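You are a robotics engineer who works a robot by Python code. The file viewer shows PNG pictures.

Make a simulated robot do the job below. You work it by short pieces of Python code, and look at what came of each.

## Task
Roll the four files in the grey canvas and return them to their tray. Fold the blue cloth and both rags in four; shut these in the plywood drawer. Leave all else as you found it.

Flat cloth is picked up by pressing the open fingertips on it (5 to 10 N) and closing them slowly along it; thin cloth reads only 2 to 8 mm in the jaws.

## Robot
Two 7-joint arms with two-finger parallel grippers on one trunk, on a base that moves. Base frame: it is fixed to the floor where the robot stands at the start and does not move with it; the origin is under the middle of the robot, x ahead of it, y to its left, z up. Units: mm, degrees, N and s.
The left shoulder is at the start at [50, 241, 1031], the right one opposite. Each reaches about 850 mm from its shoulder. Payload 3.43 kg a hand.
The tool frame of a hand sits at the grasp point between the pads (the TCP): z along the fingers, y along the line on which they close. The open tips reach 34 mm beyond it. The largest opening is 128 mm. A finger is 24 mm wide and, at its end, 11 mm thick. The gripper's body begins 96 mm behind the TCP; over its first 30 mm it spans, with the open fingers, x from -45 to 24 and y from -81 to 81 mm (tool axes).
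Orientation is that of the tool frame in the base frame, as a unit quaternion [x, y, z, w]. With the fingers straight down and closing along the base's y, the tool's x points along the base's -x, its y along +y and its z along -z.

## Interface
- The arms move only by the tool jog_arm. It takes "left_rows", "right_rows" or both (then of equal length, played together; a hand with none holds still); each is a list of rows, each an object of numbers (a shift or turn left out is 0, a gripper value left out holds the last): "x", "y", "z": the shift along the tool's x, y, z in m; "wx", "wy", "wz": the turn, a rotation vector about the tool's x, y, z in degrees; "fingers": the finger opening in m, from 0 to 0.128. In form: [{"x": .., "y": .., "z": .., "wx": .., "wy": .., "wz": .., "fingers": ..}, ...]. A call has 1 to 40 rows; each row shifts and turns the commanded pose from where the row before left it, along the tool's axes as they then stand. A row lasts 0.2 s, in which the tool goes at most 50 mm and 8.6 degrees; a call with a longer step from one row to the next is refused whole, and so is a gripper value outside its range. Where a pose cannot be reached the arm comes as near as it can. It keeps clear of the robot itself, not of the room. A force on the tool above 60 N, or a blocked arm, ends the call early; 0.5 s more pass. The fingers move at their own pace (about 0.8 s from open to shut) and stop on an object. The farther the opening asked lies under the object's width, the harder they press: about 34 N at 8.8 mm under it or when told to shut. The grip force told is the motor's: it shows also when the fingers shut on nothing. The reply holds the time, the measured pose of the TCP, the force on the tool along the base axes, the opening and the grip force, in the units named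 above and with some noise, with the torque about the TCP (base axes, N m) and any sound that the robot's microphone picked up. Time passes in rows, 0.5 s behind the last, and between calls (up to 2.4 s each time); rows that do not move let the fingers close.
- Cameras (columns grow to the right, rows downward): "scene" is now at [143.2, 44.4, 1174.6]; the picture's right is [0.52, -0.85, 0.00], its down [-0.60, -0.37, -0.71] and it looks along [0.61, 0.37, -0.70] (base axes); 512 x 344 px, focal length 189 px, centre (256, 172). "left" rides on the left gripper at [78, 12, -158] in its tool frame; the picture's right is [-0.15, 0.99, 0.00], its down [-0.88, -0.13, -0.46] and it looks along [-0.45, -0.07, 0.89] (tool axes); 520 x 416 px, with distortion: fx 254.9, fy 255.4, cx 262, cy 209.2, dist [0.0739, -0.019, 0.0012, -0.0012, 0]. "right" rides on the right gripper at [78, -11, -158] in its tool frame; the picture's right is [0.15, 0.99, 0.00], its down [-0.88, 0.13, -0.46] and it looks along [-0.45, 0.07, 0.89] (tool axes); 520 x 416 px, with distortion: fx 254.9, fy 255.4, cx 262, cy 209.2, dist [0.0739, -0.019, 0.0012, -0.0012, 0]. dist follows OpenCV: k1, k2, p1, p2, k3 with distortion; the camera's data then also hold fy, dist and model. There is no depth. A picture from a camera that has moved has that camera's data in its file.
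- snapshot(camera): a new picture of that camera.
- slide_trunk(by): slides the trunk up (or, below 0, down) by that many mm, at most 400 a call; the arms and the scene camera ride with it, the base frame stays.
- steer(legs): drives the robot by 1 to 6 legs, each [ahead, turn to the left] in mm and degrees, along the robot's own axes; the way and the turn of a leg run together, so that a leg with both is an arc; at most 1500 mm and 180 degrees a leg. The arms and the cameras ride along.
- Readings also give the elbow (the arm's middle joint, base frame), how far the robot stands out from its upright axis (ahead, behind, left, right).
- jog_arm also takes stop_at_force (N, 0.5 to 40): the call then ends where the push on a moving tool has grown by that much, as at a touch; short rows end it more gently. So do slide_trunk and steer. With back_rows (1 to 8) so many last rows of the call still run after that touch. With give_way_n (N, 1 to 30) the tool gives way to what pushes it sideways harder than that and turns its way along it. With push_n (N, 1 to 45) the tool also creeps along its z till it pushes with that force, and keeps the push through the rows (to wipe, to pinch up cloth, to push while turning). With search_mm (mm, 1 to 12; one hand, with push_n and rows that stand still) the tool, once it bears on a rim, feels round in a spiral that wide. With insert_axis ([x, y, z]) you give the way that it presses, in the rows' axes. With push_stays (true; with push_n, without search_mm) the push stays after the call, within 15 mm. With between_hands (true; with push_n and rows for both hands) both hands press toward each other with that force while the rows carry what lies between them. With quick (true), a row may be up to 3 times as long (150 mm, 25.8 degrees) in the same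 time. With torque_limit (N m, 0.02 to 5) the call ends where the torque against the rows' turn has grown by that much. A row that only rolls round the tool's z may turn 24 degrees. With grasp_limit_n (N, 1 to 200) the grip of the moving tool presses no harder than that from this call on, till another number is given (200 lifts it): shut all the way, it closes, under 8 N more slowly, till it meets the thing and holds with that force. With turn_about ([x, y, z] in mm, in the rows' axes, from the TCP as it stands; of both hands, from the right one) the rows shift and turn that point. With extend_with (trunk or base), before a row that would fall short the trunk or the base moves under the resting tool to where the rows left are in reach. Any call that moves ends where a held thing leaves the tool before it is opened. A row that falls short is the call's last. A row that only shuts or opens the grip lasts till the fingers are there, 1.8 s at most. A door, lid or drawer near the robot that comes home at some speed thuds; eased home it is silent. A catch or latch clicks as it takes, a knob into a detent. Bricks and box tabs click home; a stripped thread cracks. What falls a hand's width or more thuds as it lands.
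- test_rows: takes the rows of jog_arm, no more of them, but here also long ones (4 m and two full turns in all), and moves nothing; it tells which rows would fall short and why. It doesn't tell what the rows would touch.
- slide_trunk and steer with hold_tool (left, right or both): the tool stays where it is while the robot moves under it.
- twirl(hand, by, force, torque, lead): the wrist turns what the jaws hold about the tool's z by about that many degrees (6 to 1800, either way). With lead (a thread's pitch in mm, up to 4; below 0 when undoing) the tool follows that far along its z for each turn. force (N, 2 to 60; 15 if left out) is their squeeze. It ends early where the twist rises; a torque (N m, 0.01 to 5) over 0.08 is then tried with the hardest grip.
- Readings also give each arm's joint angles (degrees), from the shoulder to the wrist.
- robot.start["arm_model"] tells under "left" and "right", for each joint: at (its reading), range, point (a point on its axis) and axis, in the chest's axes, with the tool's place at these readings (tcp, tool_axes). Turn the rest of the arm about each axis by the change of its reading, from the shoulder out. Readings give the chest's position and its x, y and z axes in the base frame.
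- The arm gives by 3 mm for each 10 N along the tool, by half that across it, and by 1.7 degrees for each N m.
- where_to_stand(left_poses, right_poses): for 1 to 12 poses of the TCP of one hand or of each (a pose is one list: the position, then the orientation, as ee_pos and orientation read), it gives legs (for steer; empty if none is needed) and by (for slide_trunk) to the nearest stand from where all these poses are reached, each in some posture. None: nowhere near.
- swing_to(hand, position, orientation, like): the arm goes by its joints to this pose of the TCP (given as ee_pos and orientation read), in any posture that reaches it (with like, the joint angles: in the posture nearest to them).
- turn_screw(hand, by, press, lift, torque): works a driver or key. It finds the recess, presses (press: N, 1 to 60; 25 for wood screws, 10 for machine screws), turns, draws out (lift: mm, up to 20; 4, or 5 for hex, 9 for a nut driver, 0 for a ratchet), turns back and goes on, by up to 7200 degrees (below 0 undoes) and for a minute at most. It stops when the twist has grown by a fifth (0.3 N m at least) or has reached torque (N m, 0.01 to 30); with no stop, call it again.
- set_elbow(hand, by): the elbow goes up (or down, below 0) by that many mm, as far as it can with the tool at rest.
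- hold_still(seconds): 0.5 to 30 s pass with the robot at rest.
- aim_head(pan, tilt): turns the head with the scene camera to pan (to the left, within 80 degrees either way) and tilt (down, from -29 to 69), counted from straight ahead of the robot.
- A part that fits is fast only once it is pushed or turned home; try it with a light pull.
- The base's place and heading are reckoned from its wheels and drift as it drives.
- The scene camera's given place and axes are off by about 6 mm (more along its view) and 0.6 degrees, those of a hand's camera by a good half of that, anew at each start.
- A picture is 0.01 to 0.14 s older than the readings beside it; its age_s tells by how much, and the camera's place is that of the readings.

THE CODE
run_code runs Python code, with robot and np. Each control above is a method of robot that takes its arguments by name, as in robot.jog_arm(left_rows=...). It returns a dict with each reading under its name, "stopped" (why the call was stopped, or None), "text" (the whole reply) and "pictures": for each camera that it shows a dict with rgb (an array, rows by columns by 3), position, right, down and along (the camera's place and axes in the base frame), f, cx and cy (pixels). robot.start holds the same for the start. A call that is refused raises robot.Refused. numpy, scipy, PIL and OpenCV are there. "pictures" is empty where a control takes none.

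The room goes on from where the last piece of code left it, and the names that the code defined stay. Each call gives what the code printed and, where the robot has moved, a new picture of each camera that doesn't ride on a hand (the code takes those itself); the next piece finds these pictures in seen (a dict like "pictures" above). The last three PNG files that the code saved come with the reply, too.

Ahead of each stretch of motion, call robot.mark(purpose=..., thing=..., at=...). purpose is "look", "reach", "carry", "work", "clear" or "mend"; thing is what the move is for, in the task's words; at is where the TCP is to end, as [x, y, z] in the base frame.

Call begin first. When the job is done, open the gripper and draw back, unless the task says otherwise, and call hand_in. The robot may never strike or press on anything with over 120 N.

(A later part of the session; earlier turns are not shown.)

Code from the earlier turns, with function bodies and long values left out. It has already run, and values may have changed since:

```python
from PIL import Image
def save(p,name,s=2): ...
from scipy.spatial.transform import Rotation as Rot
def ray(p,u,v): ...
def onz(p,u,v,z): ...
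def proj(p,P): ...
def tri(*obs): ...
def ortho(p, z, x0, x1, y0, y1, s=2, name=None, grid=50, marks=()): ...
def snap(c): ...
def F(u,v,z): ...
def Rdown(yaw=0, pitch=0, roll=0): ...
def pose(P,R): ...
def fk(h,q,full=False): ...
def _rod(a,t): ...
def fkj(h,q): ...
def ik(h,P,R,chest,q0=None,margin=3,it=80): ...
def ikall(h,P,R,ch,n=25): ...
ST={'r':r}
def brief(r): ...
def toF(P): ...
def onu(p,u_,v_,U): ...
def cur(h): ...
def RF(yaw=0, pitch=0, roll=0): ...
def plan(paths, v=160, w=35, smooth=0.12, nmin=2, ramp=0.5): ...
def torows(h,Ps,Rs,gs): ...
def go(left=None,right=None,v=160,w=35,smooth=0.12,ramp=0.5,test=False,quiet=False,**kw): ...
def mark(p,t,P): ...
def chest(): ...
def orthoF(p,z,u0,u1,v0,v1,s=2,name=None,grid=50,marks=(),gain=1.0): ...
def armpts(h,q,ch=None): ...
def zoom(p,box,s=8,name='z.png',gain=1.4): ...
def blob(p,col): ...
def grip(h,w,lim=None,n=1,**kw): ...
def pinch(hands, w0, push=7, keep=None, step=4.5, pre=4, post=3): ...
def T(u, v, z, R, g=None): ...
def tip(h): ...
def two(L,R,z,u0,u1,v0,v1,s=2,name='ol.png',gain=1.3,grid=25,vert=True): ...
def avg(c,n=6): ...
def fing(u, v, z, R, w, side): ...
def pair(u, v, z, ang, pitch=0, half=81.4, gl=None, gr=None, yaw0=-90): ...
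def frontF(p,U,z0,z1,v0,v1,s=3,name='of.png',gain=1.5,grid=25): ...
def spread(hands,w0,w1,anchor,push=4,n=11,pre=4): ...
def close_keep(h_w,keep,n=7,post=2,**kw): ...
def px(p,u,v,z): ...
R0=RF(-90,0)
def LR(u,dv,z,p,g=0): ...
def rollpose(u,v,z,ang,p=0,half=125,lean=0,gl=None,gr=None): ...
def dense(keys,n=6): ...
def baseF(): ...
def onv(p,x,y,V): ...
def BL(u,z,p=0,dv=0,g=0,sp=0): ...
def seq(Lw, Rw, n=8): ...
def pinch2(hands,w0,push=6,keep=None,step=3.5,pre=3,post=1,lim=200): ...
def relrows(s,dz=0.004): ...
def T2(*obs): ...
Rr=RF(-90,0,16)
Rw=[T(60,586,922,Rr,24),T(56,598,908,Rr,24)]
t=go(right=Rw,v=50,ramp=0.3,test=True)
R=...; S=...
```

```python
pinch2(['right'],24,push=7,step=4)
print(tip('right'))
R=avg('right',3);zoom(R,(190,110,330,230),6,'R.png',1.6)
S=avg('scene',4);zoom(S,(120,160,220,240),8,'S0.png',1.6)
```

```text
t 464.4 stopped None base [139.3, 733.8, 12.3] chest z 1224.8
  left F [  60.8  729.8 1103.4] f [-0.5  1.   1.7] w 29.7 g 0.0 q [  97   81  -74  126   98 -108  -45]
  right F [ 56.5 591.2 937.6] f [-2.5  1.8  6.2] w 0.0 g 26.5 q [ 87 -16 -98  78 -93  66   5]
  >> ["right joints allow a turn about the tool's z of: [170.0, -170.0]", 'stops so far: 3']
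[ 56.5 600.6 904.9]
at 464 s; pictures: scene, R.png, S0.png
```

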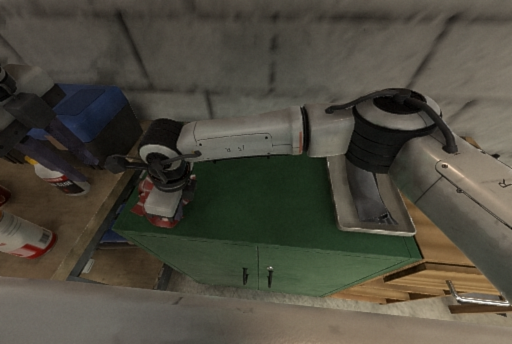

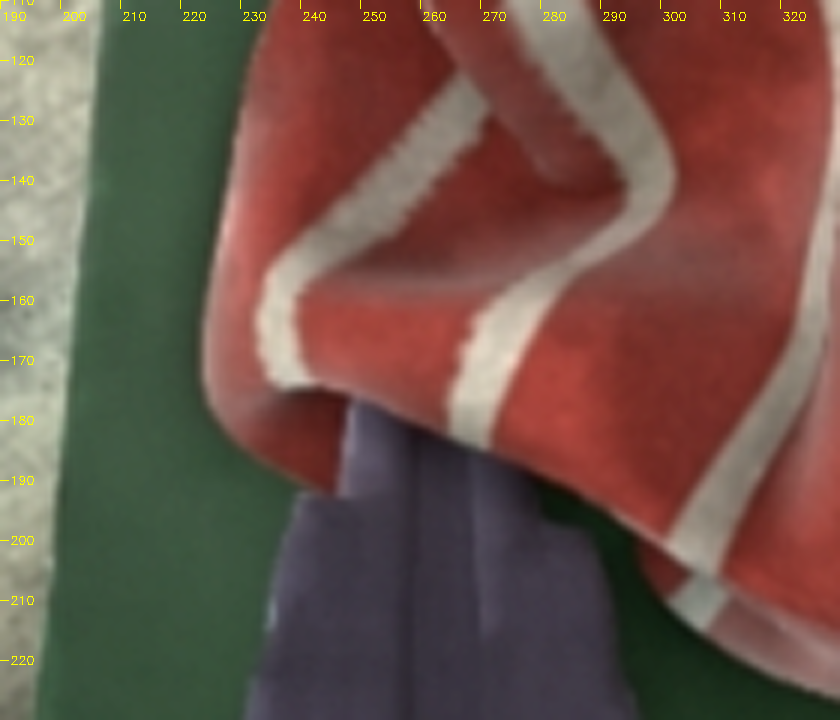

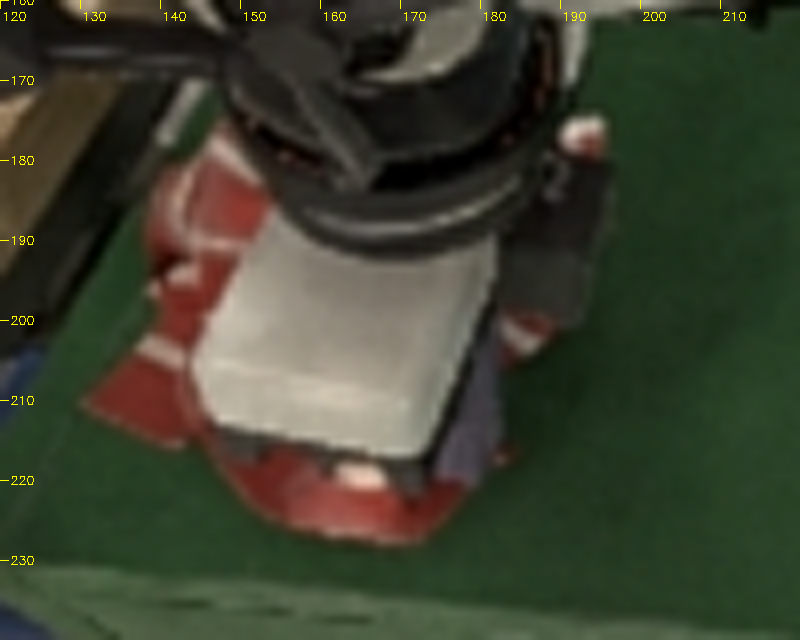

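```python
mark('work','red rag',T(60,555,915,Rr)[0])
go(right=[T(57,594,911,Rr,0),T(62,555,916,RF(-90,0,12),0)],v=45,ramp=0.4)
R=avg('right',3);save(R,'R.png',2)
S=avg('scene',4);zoom(S,(120,160,240,250),7,'S0.png',1.6)
```

```text
t 466.4 stopped None base [139.3, 733.8, 12.3] chest z 1224.9
  left F [  61.1  730.1 1103.3] f [-0.2  0.8  1.4] w 29.7 g 0.1 q [  97   81  -74  126   98 -108  -45]
  right F [ 61.2 547.1 945.9] f [0.  0.6 0. ] w 0.0 g 26.9 q [ 89 -11 -98  84 -91  70   6]
  >> ["right joints allow a turn about the tool's z of: [170.0, -170.0]", 'stops so far: 3']
  ! right off by [-0.6 -1.  -3.4]
at 466 s; pictures: scene, R.png, S0.png
```

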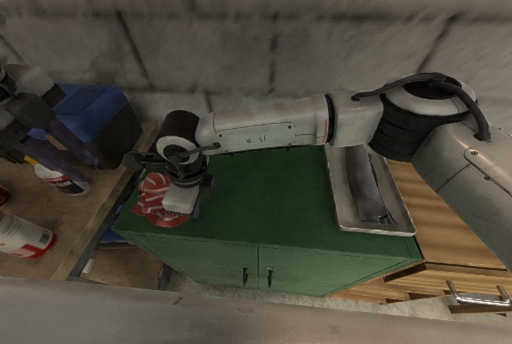

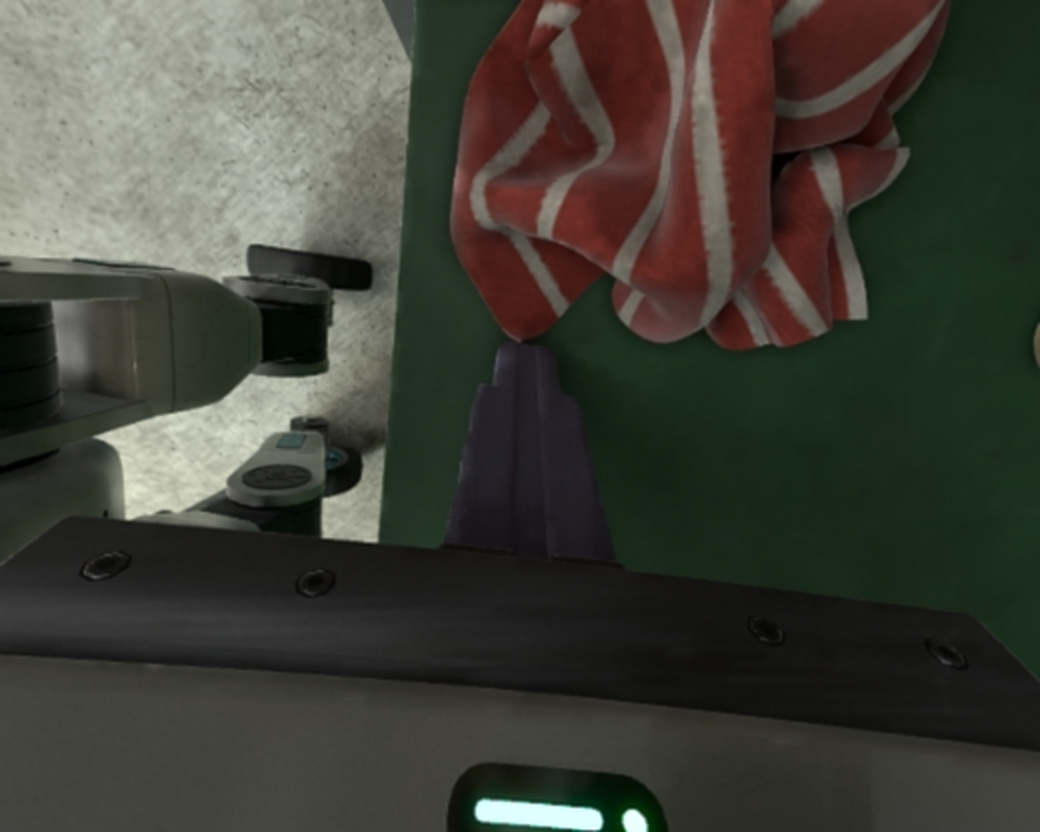

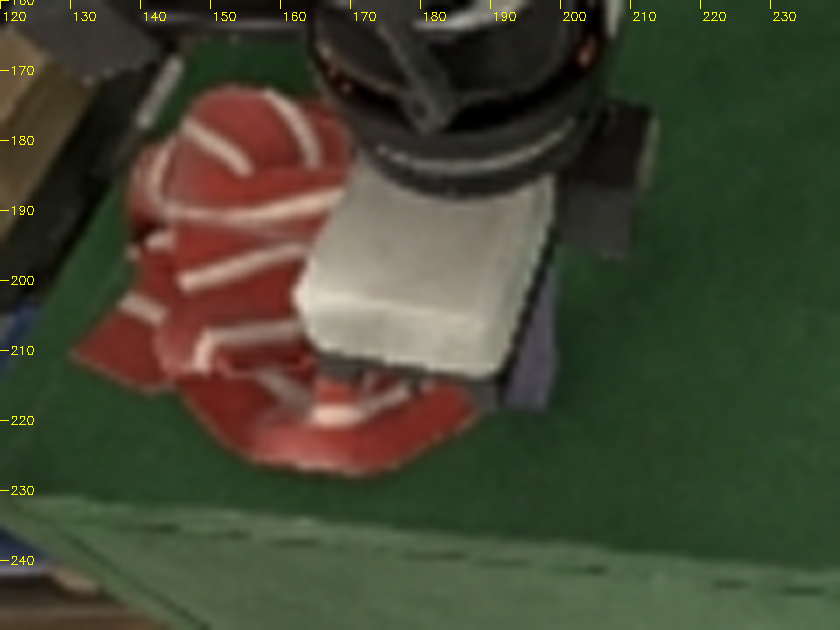

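```python
R=avg('right',5);orthoF(R,903,10,150,520,660,s=6,name='o.png',grid=10,gain=1.5)
for v,ro in [(585,10),(585,12),(585,14),(520,0),(500,0)]:
    print(v,ro,seq(None,[T(58,v-10,925,RF(-90,0,ro),28),T(58,v,905,RF(-90,0,ro),28)],4))
```

```text
585 10 right hand would fall short: row 7, 8 (row 7: the arm would meet the robot's body; short by 5.0 mm and 0.0 degrees; no clear posture reaches the last pose from here; it does with the tool turned by [8.0, 12.0, 2.0] degrees about the base axes; with extend_with the robot looks for a place from which the rows are in reach)
585 12 every row is in reach
585 14 every row is in reach
520 0 every row is in reach
500 0 every row is in reach
at 466 s; pictures: scene, o.png
```

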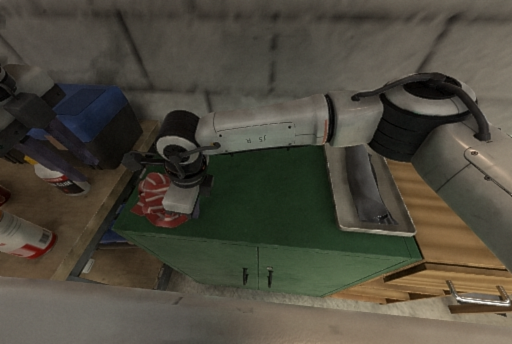

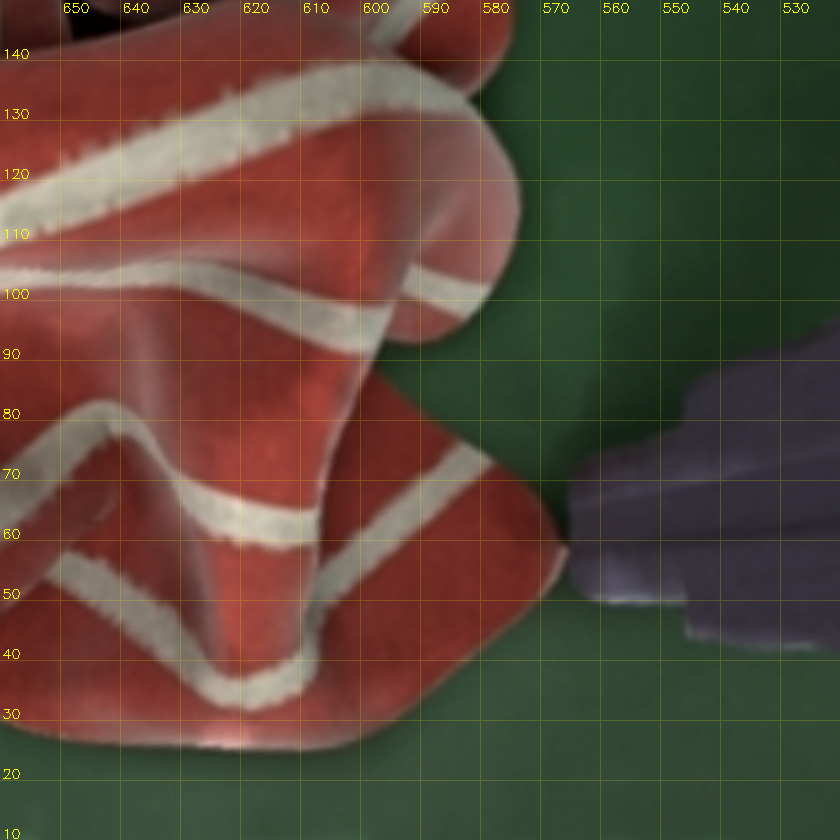

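```python
mark('mend','red rag',T(66,485,903,R0)[0])
go(right=[T(60,566,922,RF(-90,0,13),28),T(59,586,918,RF(-90,0,14),28),T(59,592,905,RF(-90,0,14),28)],v=55,ramp=0.3)
go(right=[T(60,575,904.5,RF(-90,0,11),28),T(66,485,902,RF(-90,0,0),28)],v=55,w=12,ramp=0.5,push_n=6)
print(tip('right'))
R=avg('right',3);save(R,'R.png',2)
L=avg('left',3);save(L,'L.png',2)
```

```text
t 468.0 stopped None base [139.3, 733.7, 12.3] chest z 1224.9
  left F [  61.2  729.9 1103.4] f [-0.3  0.8  1.3] w 29.7 g 0.0 q [  97   81  -74  126   98 -108  -45]
  right F [ 59.4 583.8 937.6] f [0.5 0.  2.9] w 28.0 g 0.0 q [ 87 -17 -98  76 -91  68   4]
  >> ["right joints allow a turn about the tool's z of: [170.0, -170.0]", 'stops so far: 3']
t 470.8 stopped None base [139.3, 733.7, 12.3] chest z 1224.8
  left F [  61.   729.8 1103.4] f [-0.8  0.5  1.6] w 29.7 g 0.0 q [  97   81  -74  126   98 -108  -45]
  right F [ 65.5 486.  935.9] f [-0.4  0.1  5. ] w 28.0 g 0.6 q [  92   -9 -101   87  -88   78    6]
  >> ["right joints allow a turn about the tool's z of: [170.0, -170.0]", 'stops so far: 3']
[ 65.6 486.5 901.9]
at 471 s; pictures: scene, R.png, L.png
```

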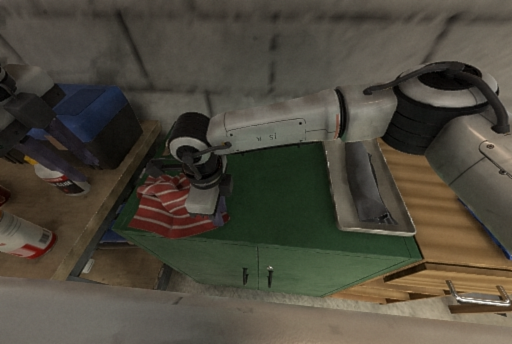

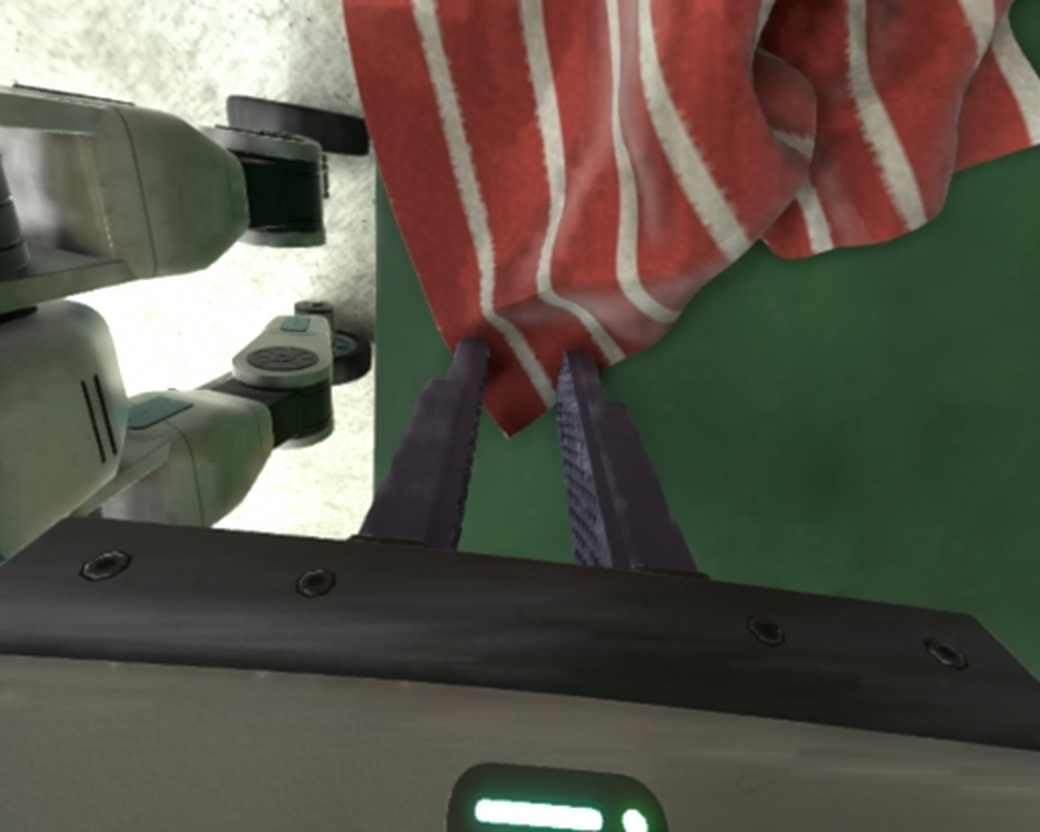

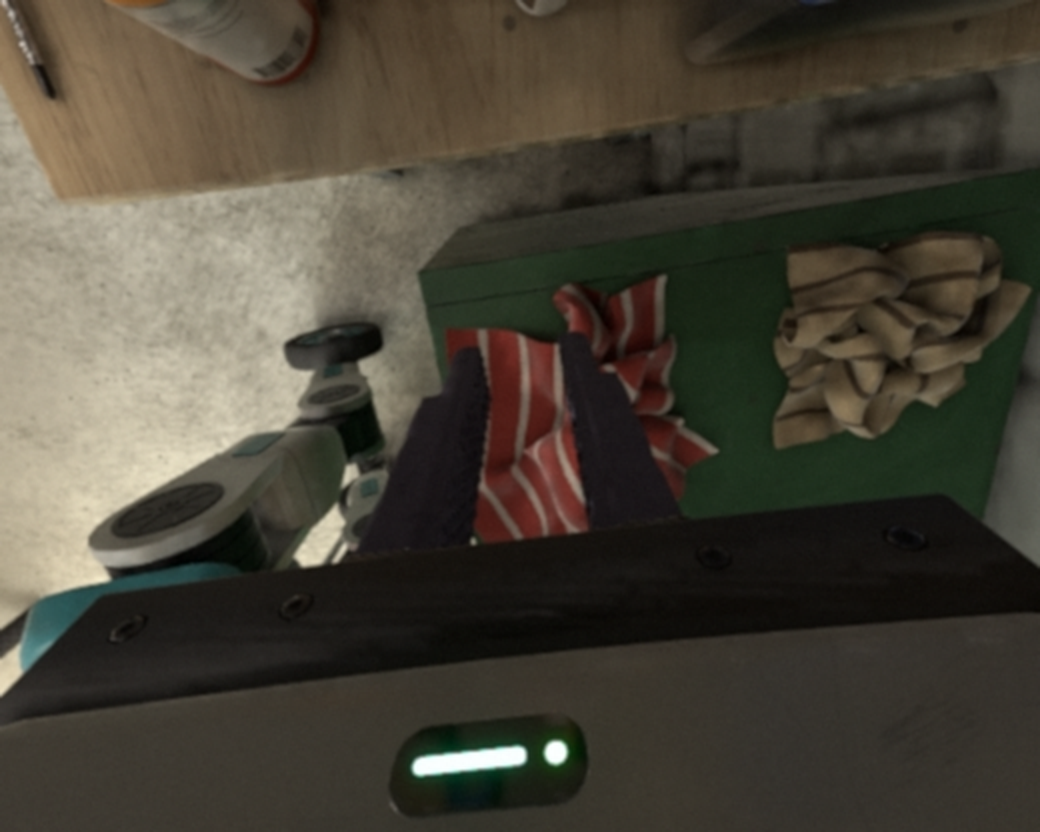

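```python
mark('work','red rag',T(66,486,902,R0)[0])
pinch2(['right'],28,push=7,step=3.5,pre=1)
print(tip('right'))
R=avg('right',3);zoom(R,(190,110,330,230),6,'R.png',1.6)
S=avg('scene',5);orthoF(S,902,-30,260,420,760,s=3,name='o.png',grid=20,gain=1.6)
```

```text
t 479.1 stopped None base [139.3, 733.7, 12.3] chest z 1224.9
  left F [  60.9  729.8 1103.5] f [-0.8  0.5  1.4] w 29.7 g 0.1 q [  97   81  -74  126   98 -108  -45]
  right F [ 65.7 485.9 935.9] f [0.2 2.2 7.5] w 0.0 g 26.6 q [  92   -9 -101   86  -88   78    5]
  >> ["right joints allow a turn about the tool's z of: [170.0, -170.0]", 'stops so far: 3']
[ 65.7 486.2 901.9]
at 479 s; pictures: scene, R.png, o.png
```

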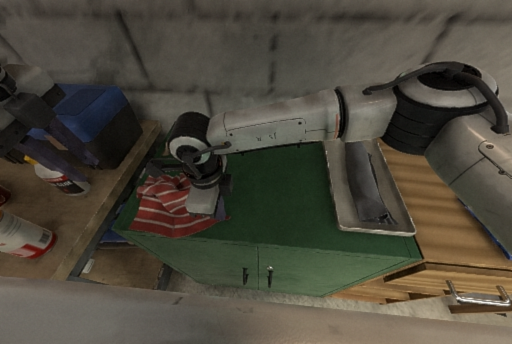

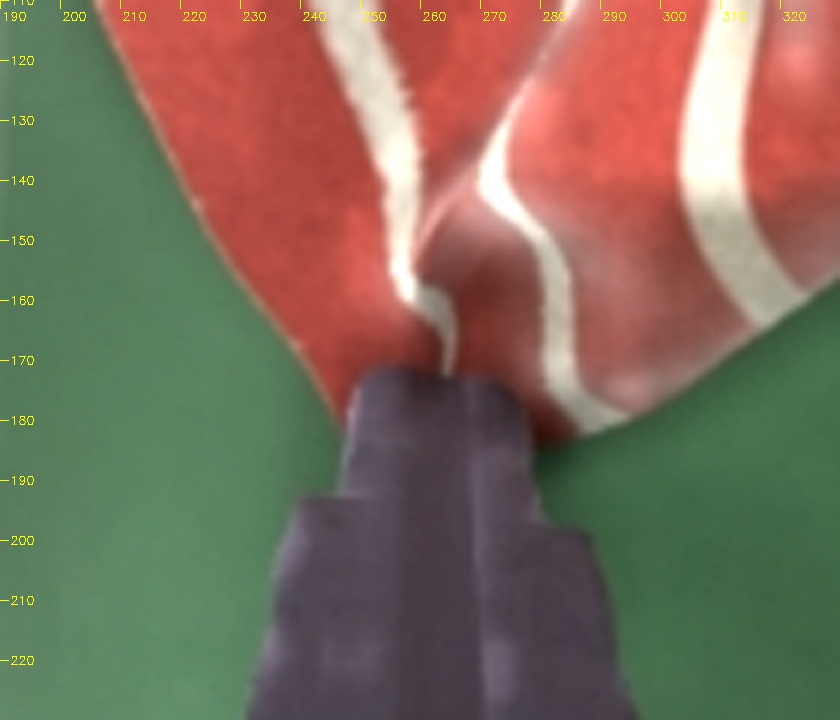

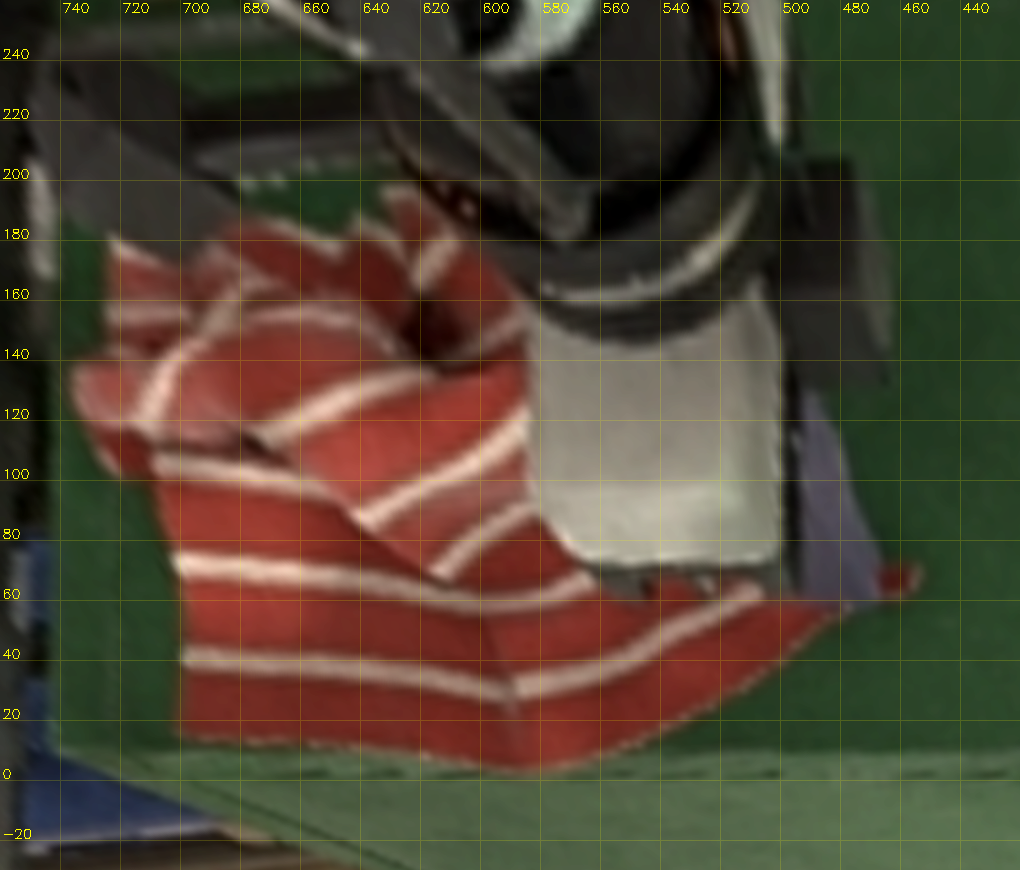

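```python
go(right=[T(66,486,912,R0,0),T(72,478,924,R0,0)],v=40,ramp=0.3)
R=avg('right',3);zoom(R,(170,80,350,230),5,'R.png',1.6)
S=avg('scene',5);zoom(S,(170,170,260,250),9,'S.png',1.7)
```

```text
t 480.5 stopped None base [139.3, 733.7, 12.3] chest z 1224.9
  left F [  61.1  730.  1103.4] f [-0.7  0.3  1.3] w 29.7 g 0.1 q [  97   81  -74  126   98 -108  -45]
  right F [ 71.4 477.5 955.8] f [-1.2  0.1 -0.2] w 0.0 g 26.6 q [ 94  -7 -99  87 -86  80   4]
  >> ["right joints allow a turn about the tool's z of: [170.0, -170.0]", 'stops so far: 3']
at 481 s; pictures: scene, R.png, S.png
```

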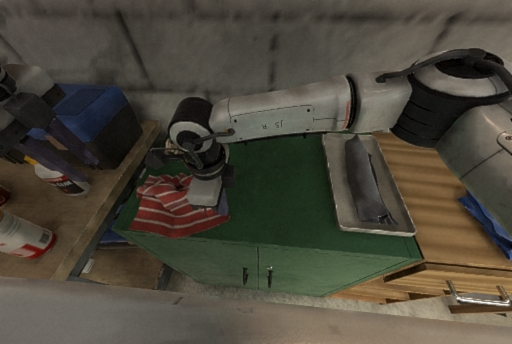

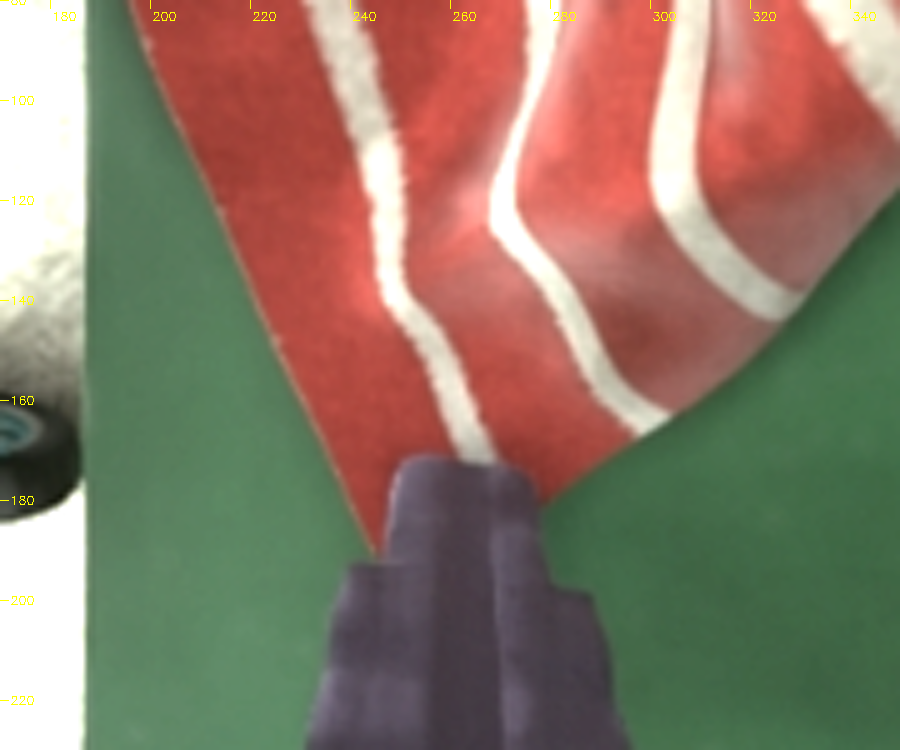

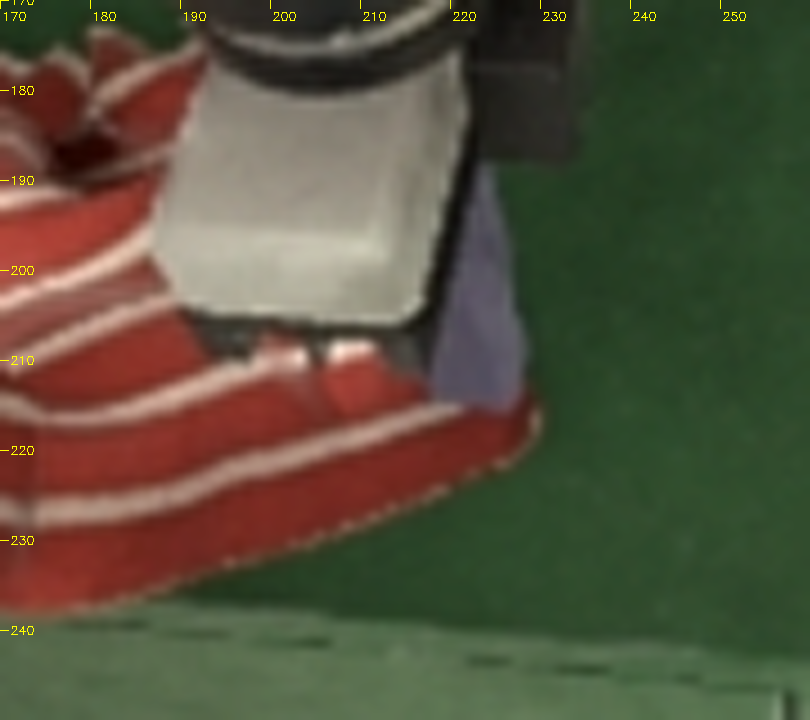

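```python
R=avg('right',5);S=avg('scene',6)
a=orthoF(R,903,0,130,440,570,s=6,grid=10,gain=1.4);b=orthoF(S,903,0,130,440,570,s=6,grid=10,gain=1.6)
Image.fromarray(np.hstack([a,b])).save('o.png')
```

```text
at 481 s; pictures: o.png
```

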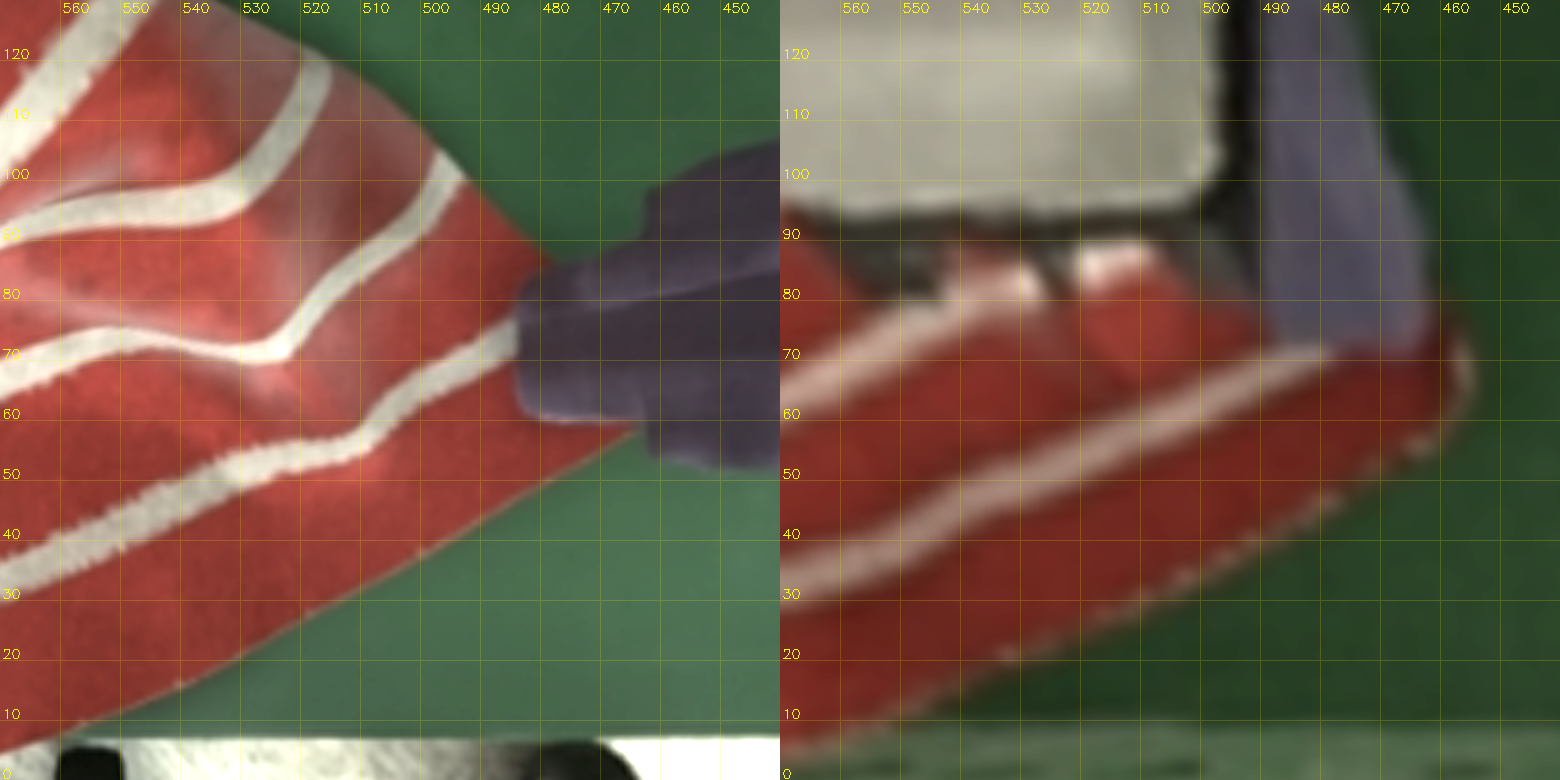

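```python
def RT(yaw,tilt=0,pitch=0,roll=0): # tilt>0: the finger on tool +y stands higher
    return RF(yaw,pitch,roll)*Rot.from_euler('x',-tilt,degrees=True)
Rr=RT(-60,2)
mark('mend','red rag',T(63,485.5,903,Rr)[0])
go(right=[T(64,484,920,RT(-66,2),39),T(63,485.5,903,Rr,39)],v=50,w=35,ramp=0.3,quiet=True)
R=avg('right',2);zoom(R,(180,100,340,230),5,'R0.png',1.4)
pinch2(['right'],39,push=6,keep={'right':1},step=4,pre=2)
print(tip('right'))
R=avg('right',3);zoom(R,(180,100,340,230),5,'R.png',1.4)
```

```text
t 489.9 stopped None base [139.3, 733.7, 12.3] chest z 1224.9
  left F [  60.9  729.8 1103.5] f [-0.7  0.1  1.2] w 29.7 g 0.1 q [  97   81  -74  126   98 -108  -45]
  right F [ 76.9 494.3 935.4] f [0.2 0.2 5.5] w 2.8 g 14.3 q [  91  -10 -101   84  -90   78  -25]
  >> ["right joints allow a turn about the tool's z of: [200.0, -140.0]", 'stops so far: 3']
[ 77.9 494.8 901.4]
at 490 s; pictures: scene, R0.png, R.png
```

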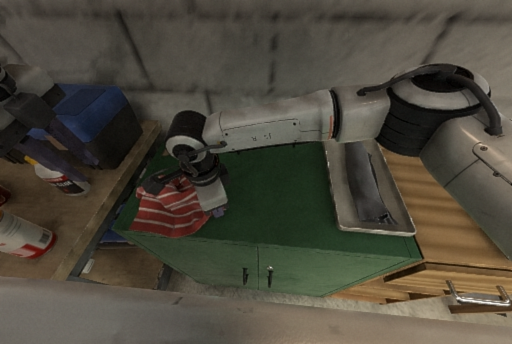

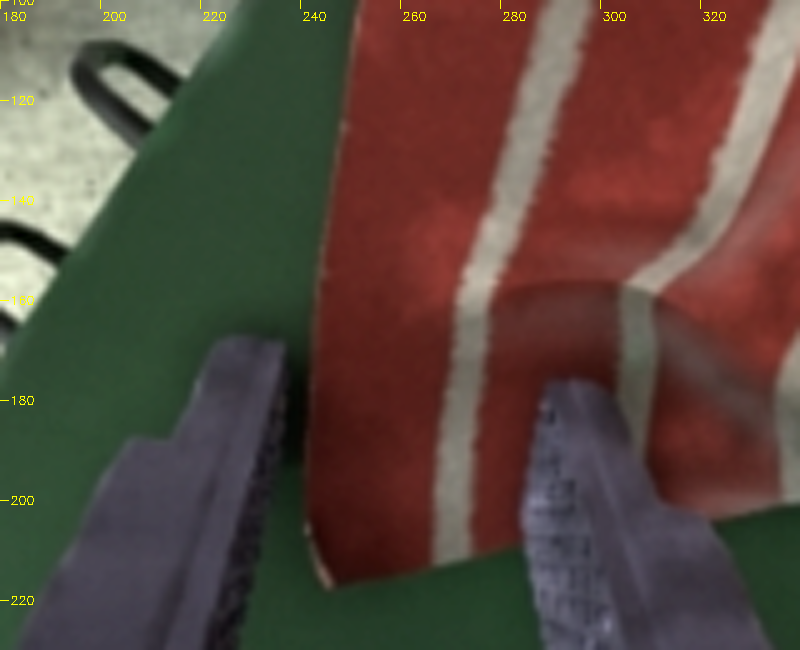

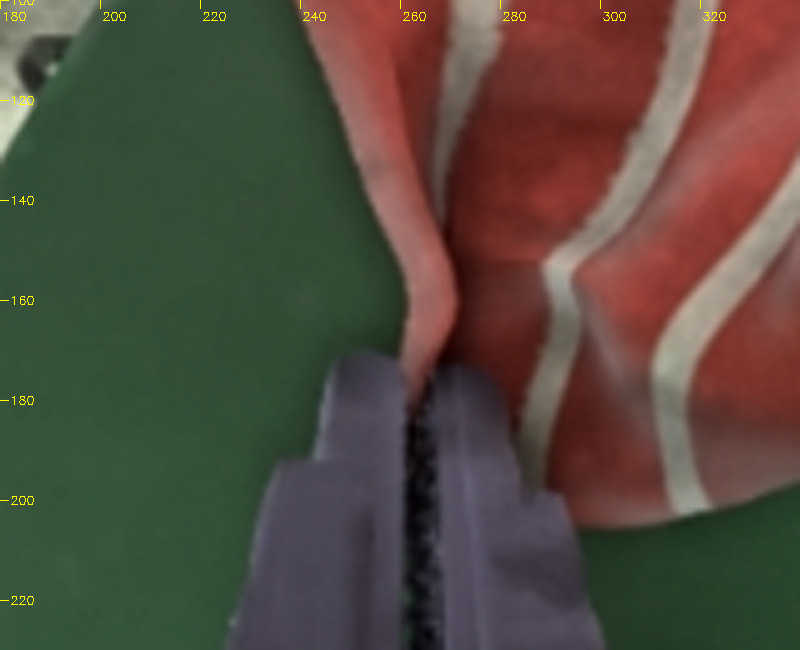

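```python
Lw=[T(48,705,1000,RF(-90,2,2),40),T(38,690,938,RF(-90,0,0),40)]
t=go(left=Lw,v=120,test=True)
q,e=ik('left',Lw[-1][0],Lw[-1][1],chest(),np.array(ST['r']['left_joint angles']));print(armpts('left',q))
if 'every row' in t['text']:
    mark('reach','red rag',T(38,690,903,R0)[0])
    go(left=Lw,v=120)
    print('elbow',toF(ST['r']['left_elbow']))
    L=avg('left',4);save(L,'L.png',2);orthoF(L,903,-10,120,620,750,s=6,name='o.png',grid=10,gain=1.4)
```

```text
9 rows; every row is in reach
(array([ 38., 690., 972.]), array([-170.7,  906.2, 1217.5]), array([  38.,  690., 1208.]))
t 492.1 stopped None base [139.3, 733.7, 12.3] chest z 1224.9
  left F [ 37.9 689.  971.7] f [-0.5  1.5 -1.6] w 39.5 g 0.1 q [ 80  81 -83 132  87 -89 -40]
  right F [ 76.9 494.3 935.4] f [-0.1  0.2  5.4] w 2.8 g 14.2 q [  91  -10 -101   84  -90   78  -25]
  >> ["left joints allow a turn about the tool's z of: [130.0, -210.0]", 'stops so far: 3']
elbow [-169.6  906.3 1216. ]
at 492 s; pictures: scene, L.png, o.png
```

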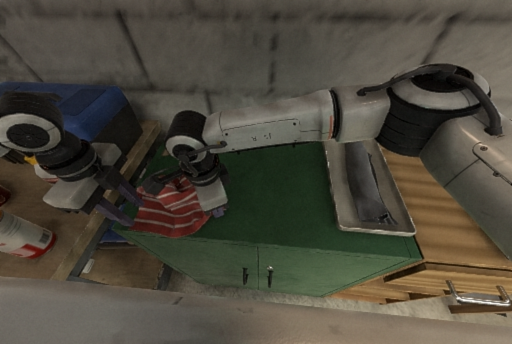

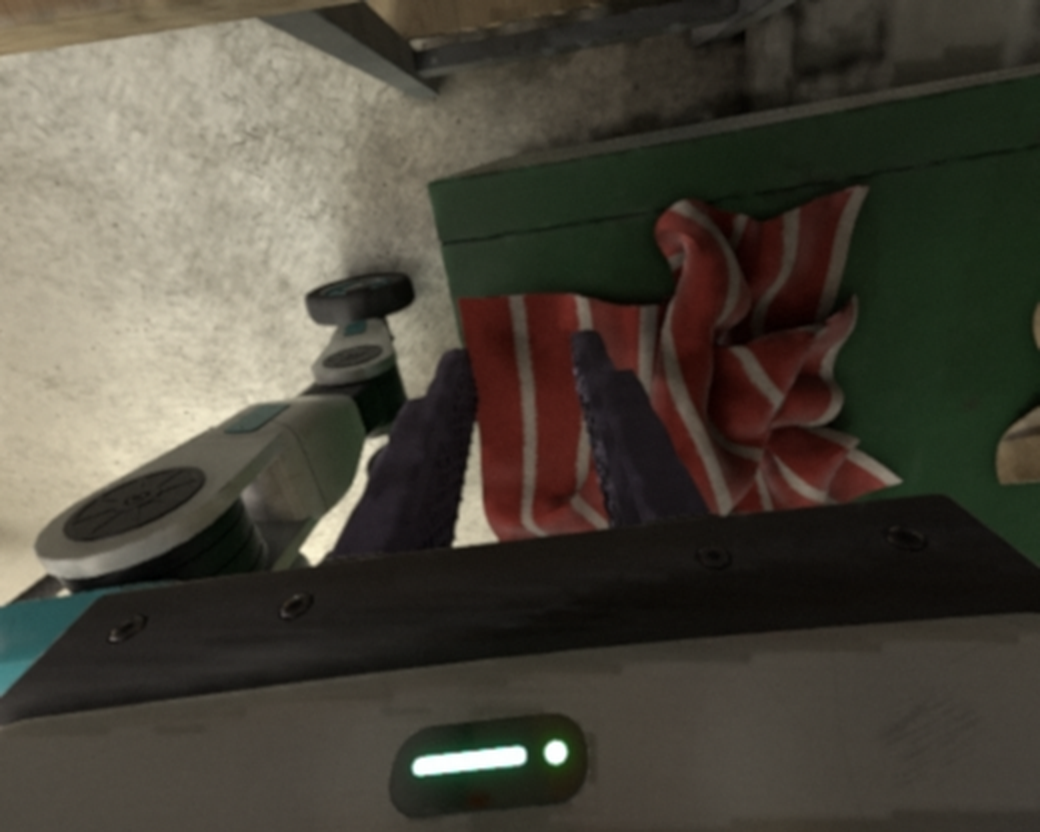

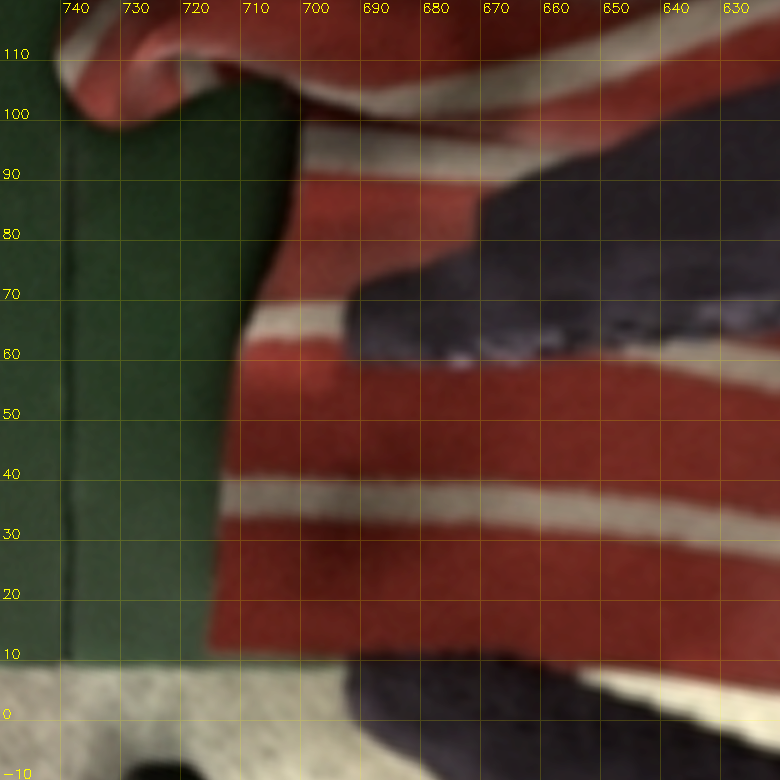

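```python
Rl=RT(-93,0.5)
go(left=[T(34,696,903.5,Rl,37)],v=60,ramp=0.3,quiet=True)
mark('work','red rag',T(50,696,902,Rl)[0])
pinch2(['left'],36,push=6,keep={'left':1},step=4,pre=2)
print(tip('left'),'elbow',toF(ST['r']['left_elbow']))
L=avg('left',3);zoom(L,(180,100,340,230),5,'L.png',1.6)
```

```text
t 500.8 stopped None base [139.3, 733.7, 12.3] chest z 1224.9
  left F [ 49.4 695.  935.5] f [-1.   1.3  6.5] w 2.1 g 5.2 q [ 75  80 -86 128  82 -83 -45]
  right F [ 76.9 494.3 935.4] f [-0.8  0.1  7. ] w 2.8 g 14.1 q [  91  -10 -101   84  -90   78  -25]
  >> ["left joints allow a turn about the tool's z of: [120.0, -210.0]", 'stops so far: 3']
[ 49.7 694.9 901.5] elbow [-165.7  905.5 1208. ]
at 501 s; pictures: scene, L.png
```

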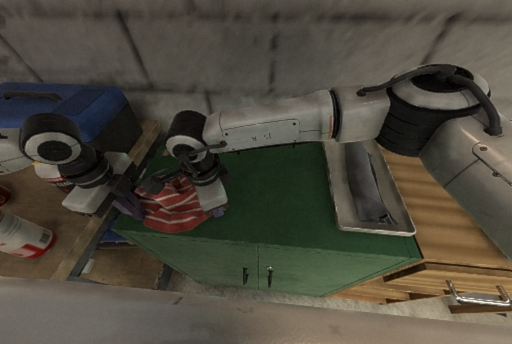

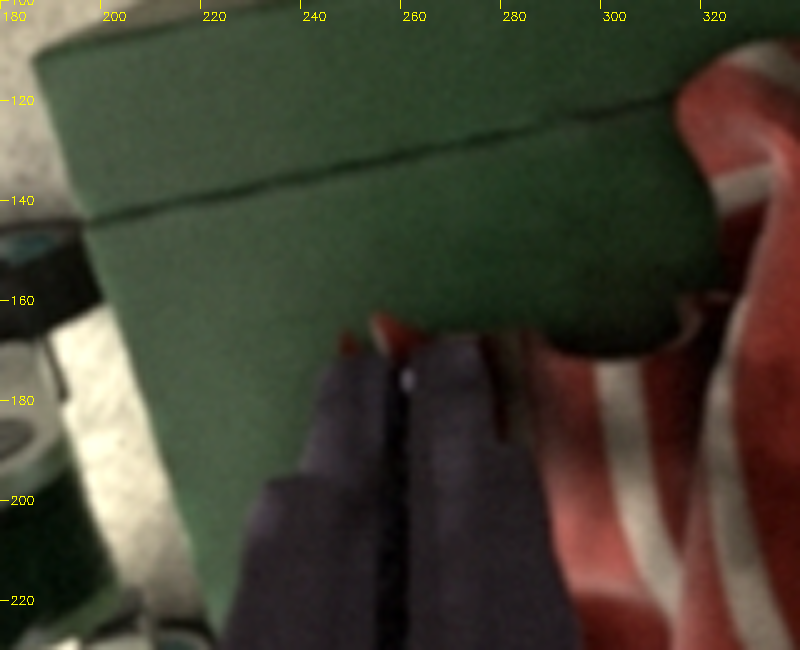

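```python
Lw=[T(52,690,925,RT(-92),0),T(58,610,1010,RT(-90),0),T(50,520,1105,RT(-90),0),T(42,497,1150,RT(-90),0)]
Rw=[T(76,484,925,RT(-68),0),T(66,394,1010,RT(-82),0),T(50,298,1105,RT(-90),0),T(42,273,1150,RT(-90),0)]
t=go(left=Lw,right=Rw,v=110,test=True)
if 'every row' in t['text']:
    mark('work','red rag',Lw[-1][0])
    go(left=Lw,right=Rw,v=110,w=30,ramp=0.6,grasp_limit_n=30)
    L=avg('left',3);R=avg('right',3);S=avg('scene',4)
    save(L,'L.png',2);save(R,'R.png',2);save(S,'S.png',2)
```

```text
18 rows; every row is in reach
t 505.0 stopped None base [139.3, 733.8, 12.3] chest z 1224.8
  left F [  43.   497.1 1181.9] f [-2.6 -0.2 -1.8] w 1.4 g 34.1 q [ 116   39  -80  117  121 -103   -6]
  right F [  43.6  273.9 1182.8] f [-2.1  1.3  2. ] w 2.4 g 34.0 q [115  30 -79 113 -60 102  -1]
  >> ["left joints allow a turn about the tool's z of: [170.0, -210.0]", "right joints allow a turn about the tool's z of: [210.0, -170.0]", 'stops so far: 3']
at 505 s; pictures: scene, L.png, R.png, S.png
```

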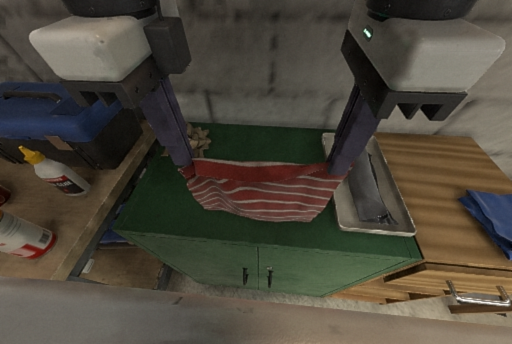

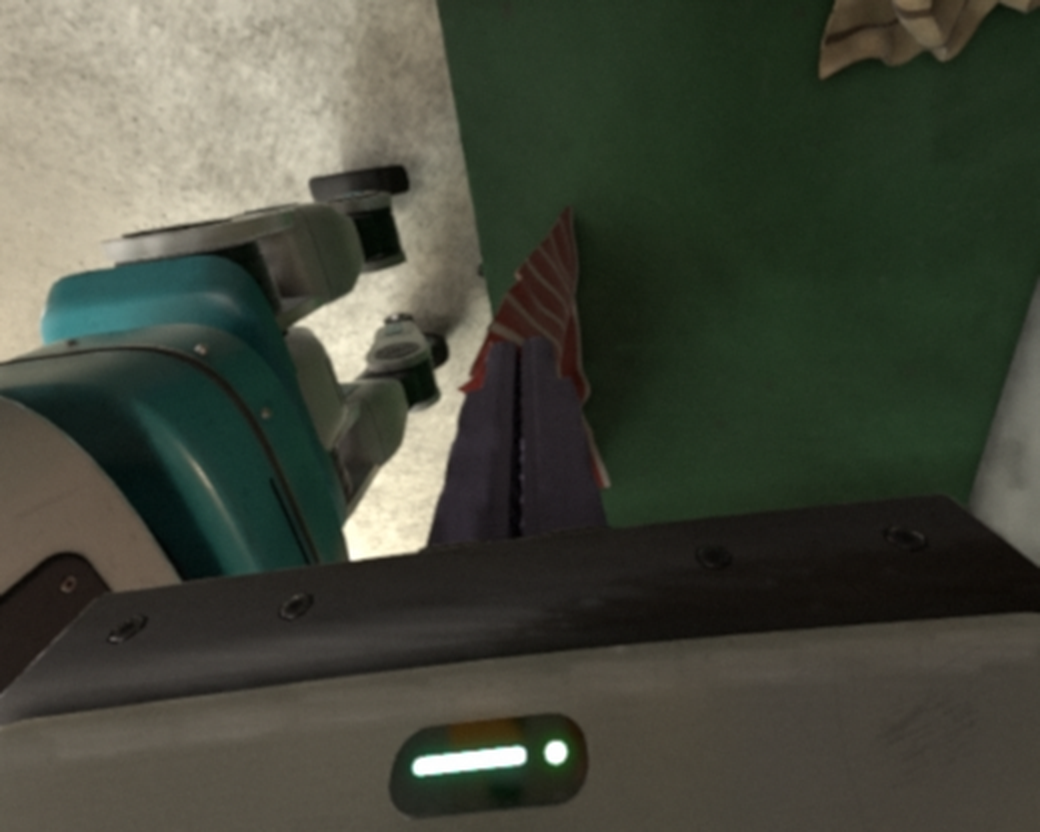

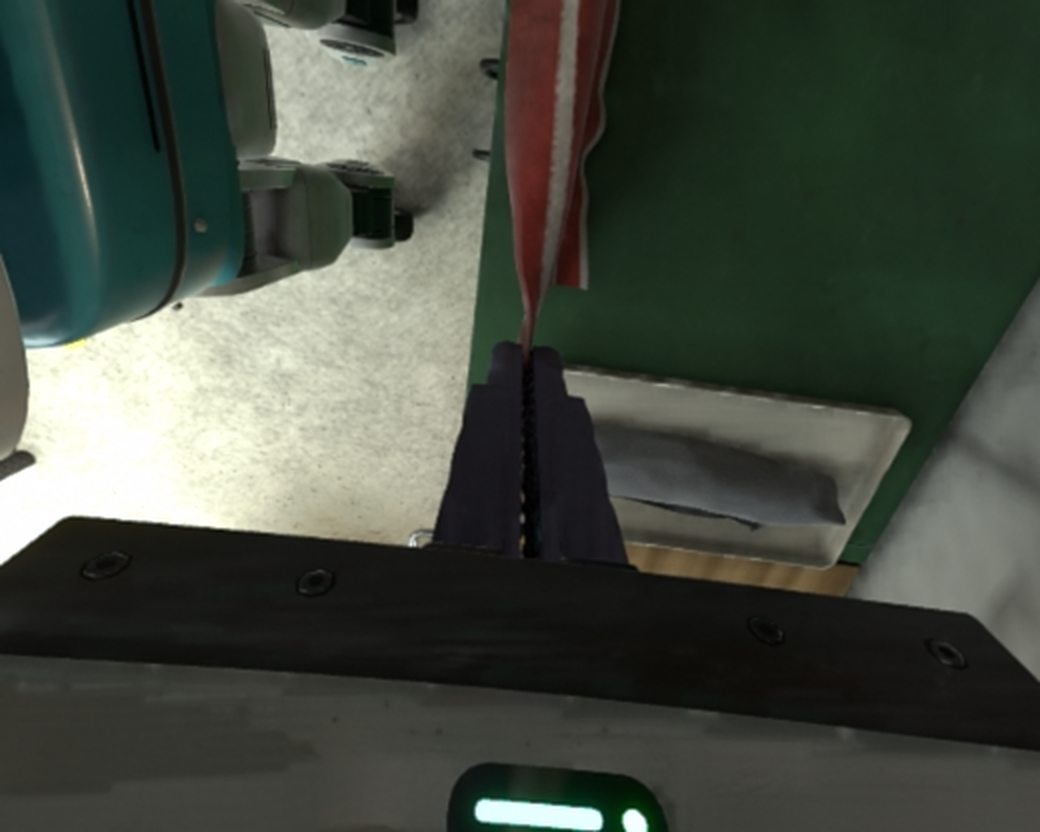

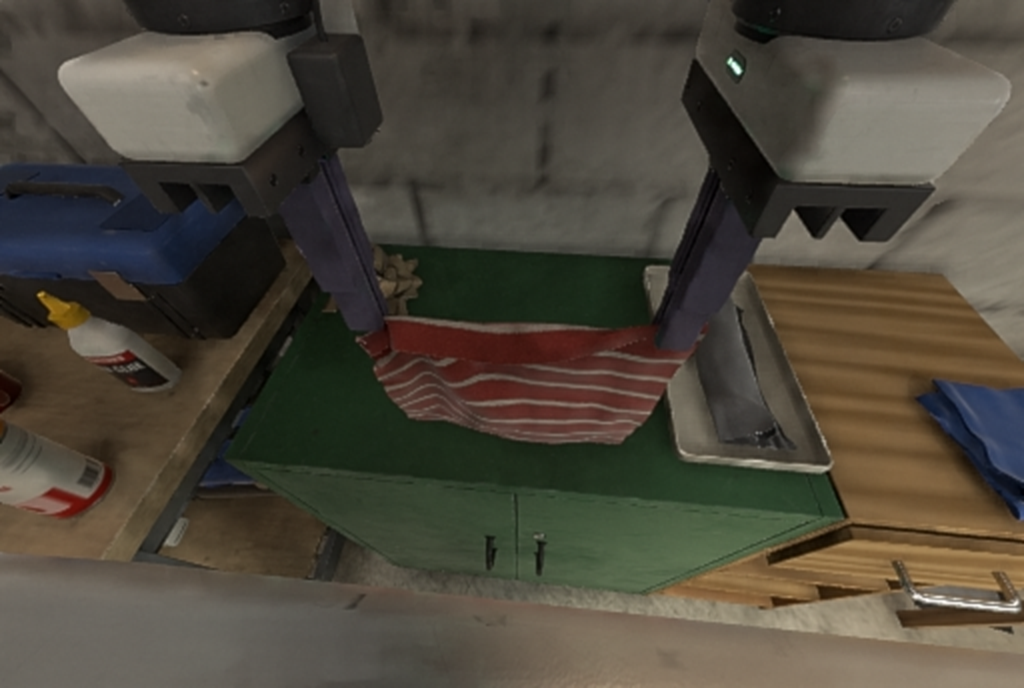

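```python
print('LB',px(L,570,208,903),px(S,408,419,903));print('RB',px(R,587,290,903),px(S,620,444,903))
print(toF(tri((L,570/2,208/2),(S,408/2,419/2))[0]),toF(tri((R,587/2,290/2),(S,620/2,444/2))[0]))
zoom(S,(165,145,365,235),6,'S.png',1.5)
frontF(S,45,880,1180,220,550,s=2.5,name='of.png',gain=1.6)
```

```text
LB [ 83.  533.2 903. ] [ 83.5 527.2 903. ]
RB [ 98.7 257.4 903. ] [ 74.3 250.1 903. ]
[ 85.1 531.  896.1] [109.7 235.4 825.7]
at 505 s; pictures: S.png, of.png
```

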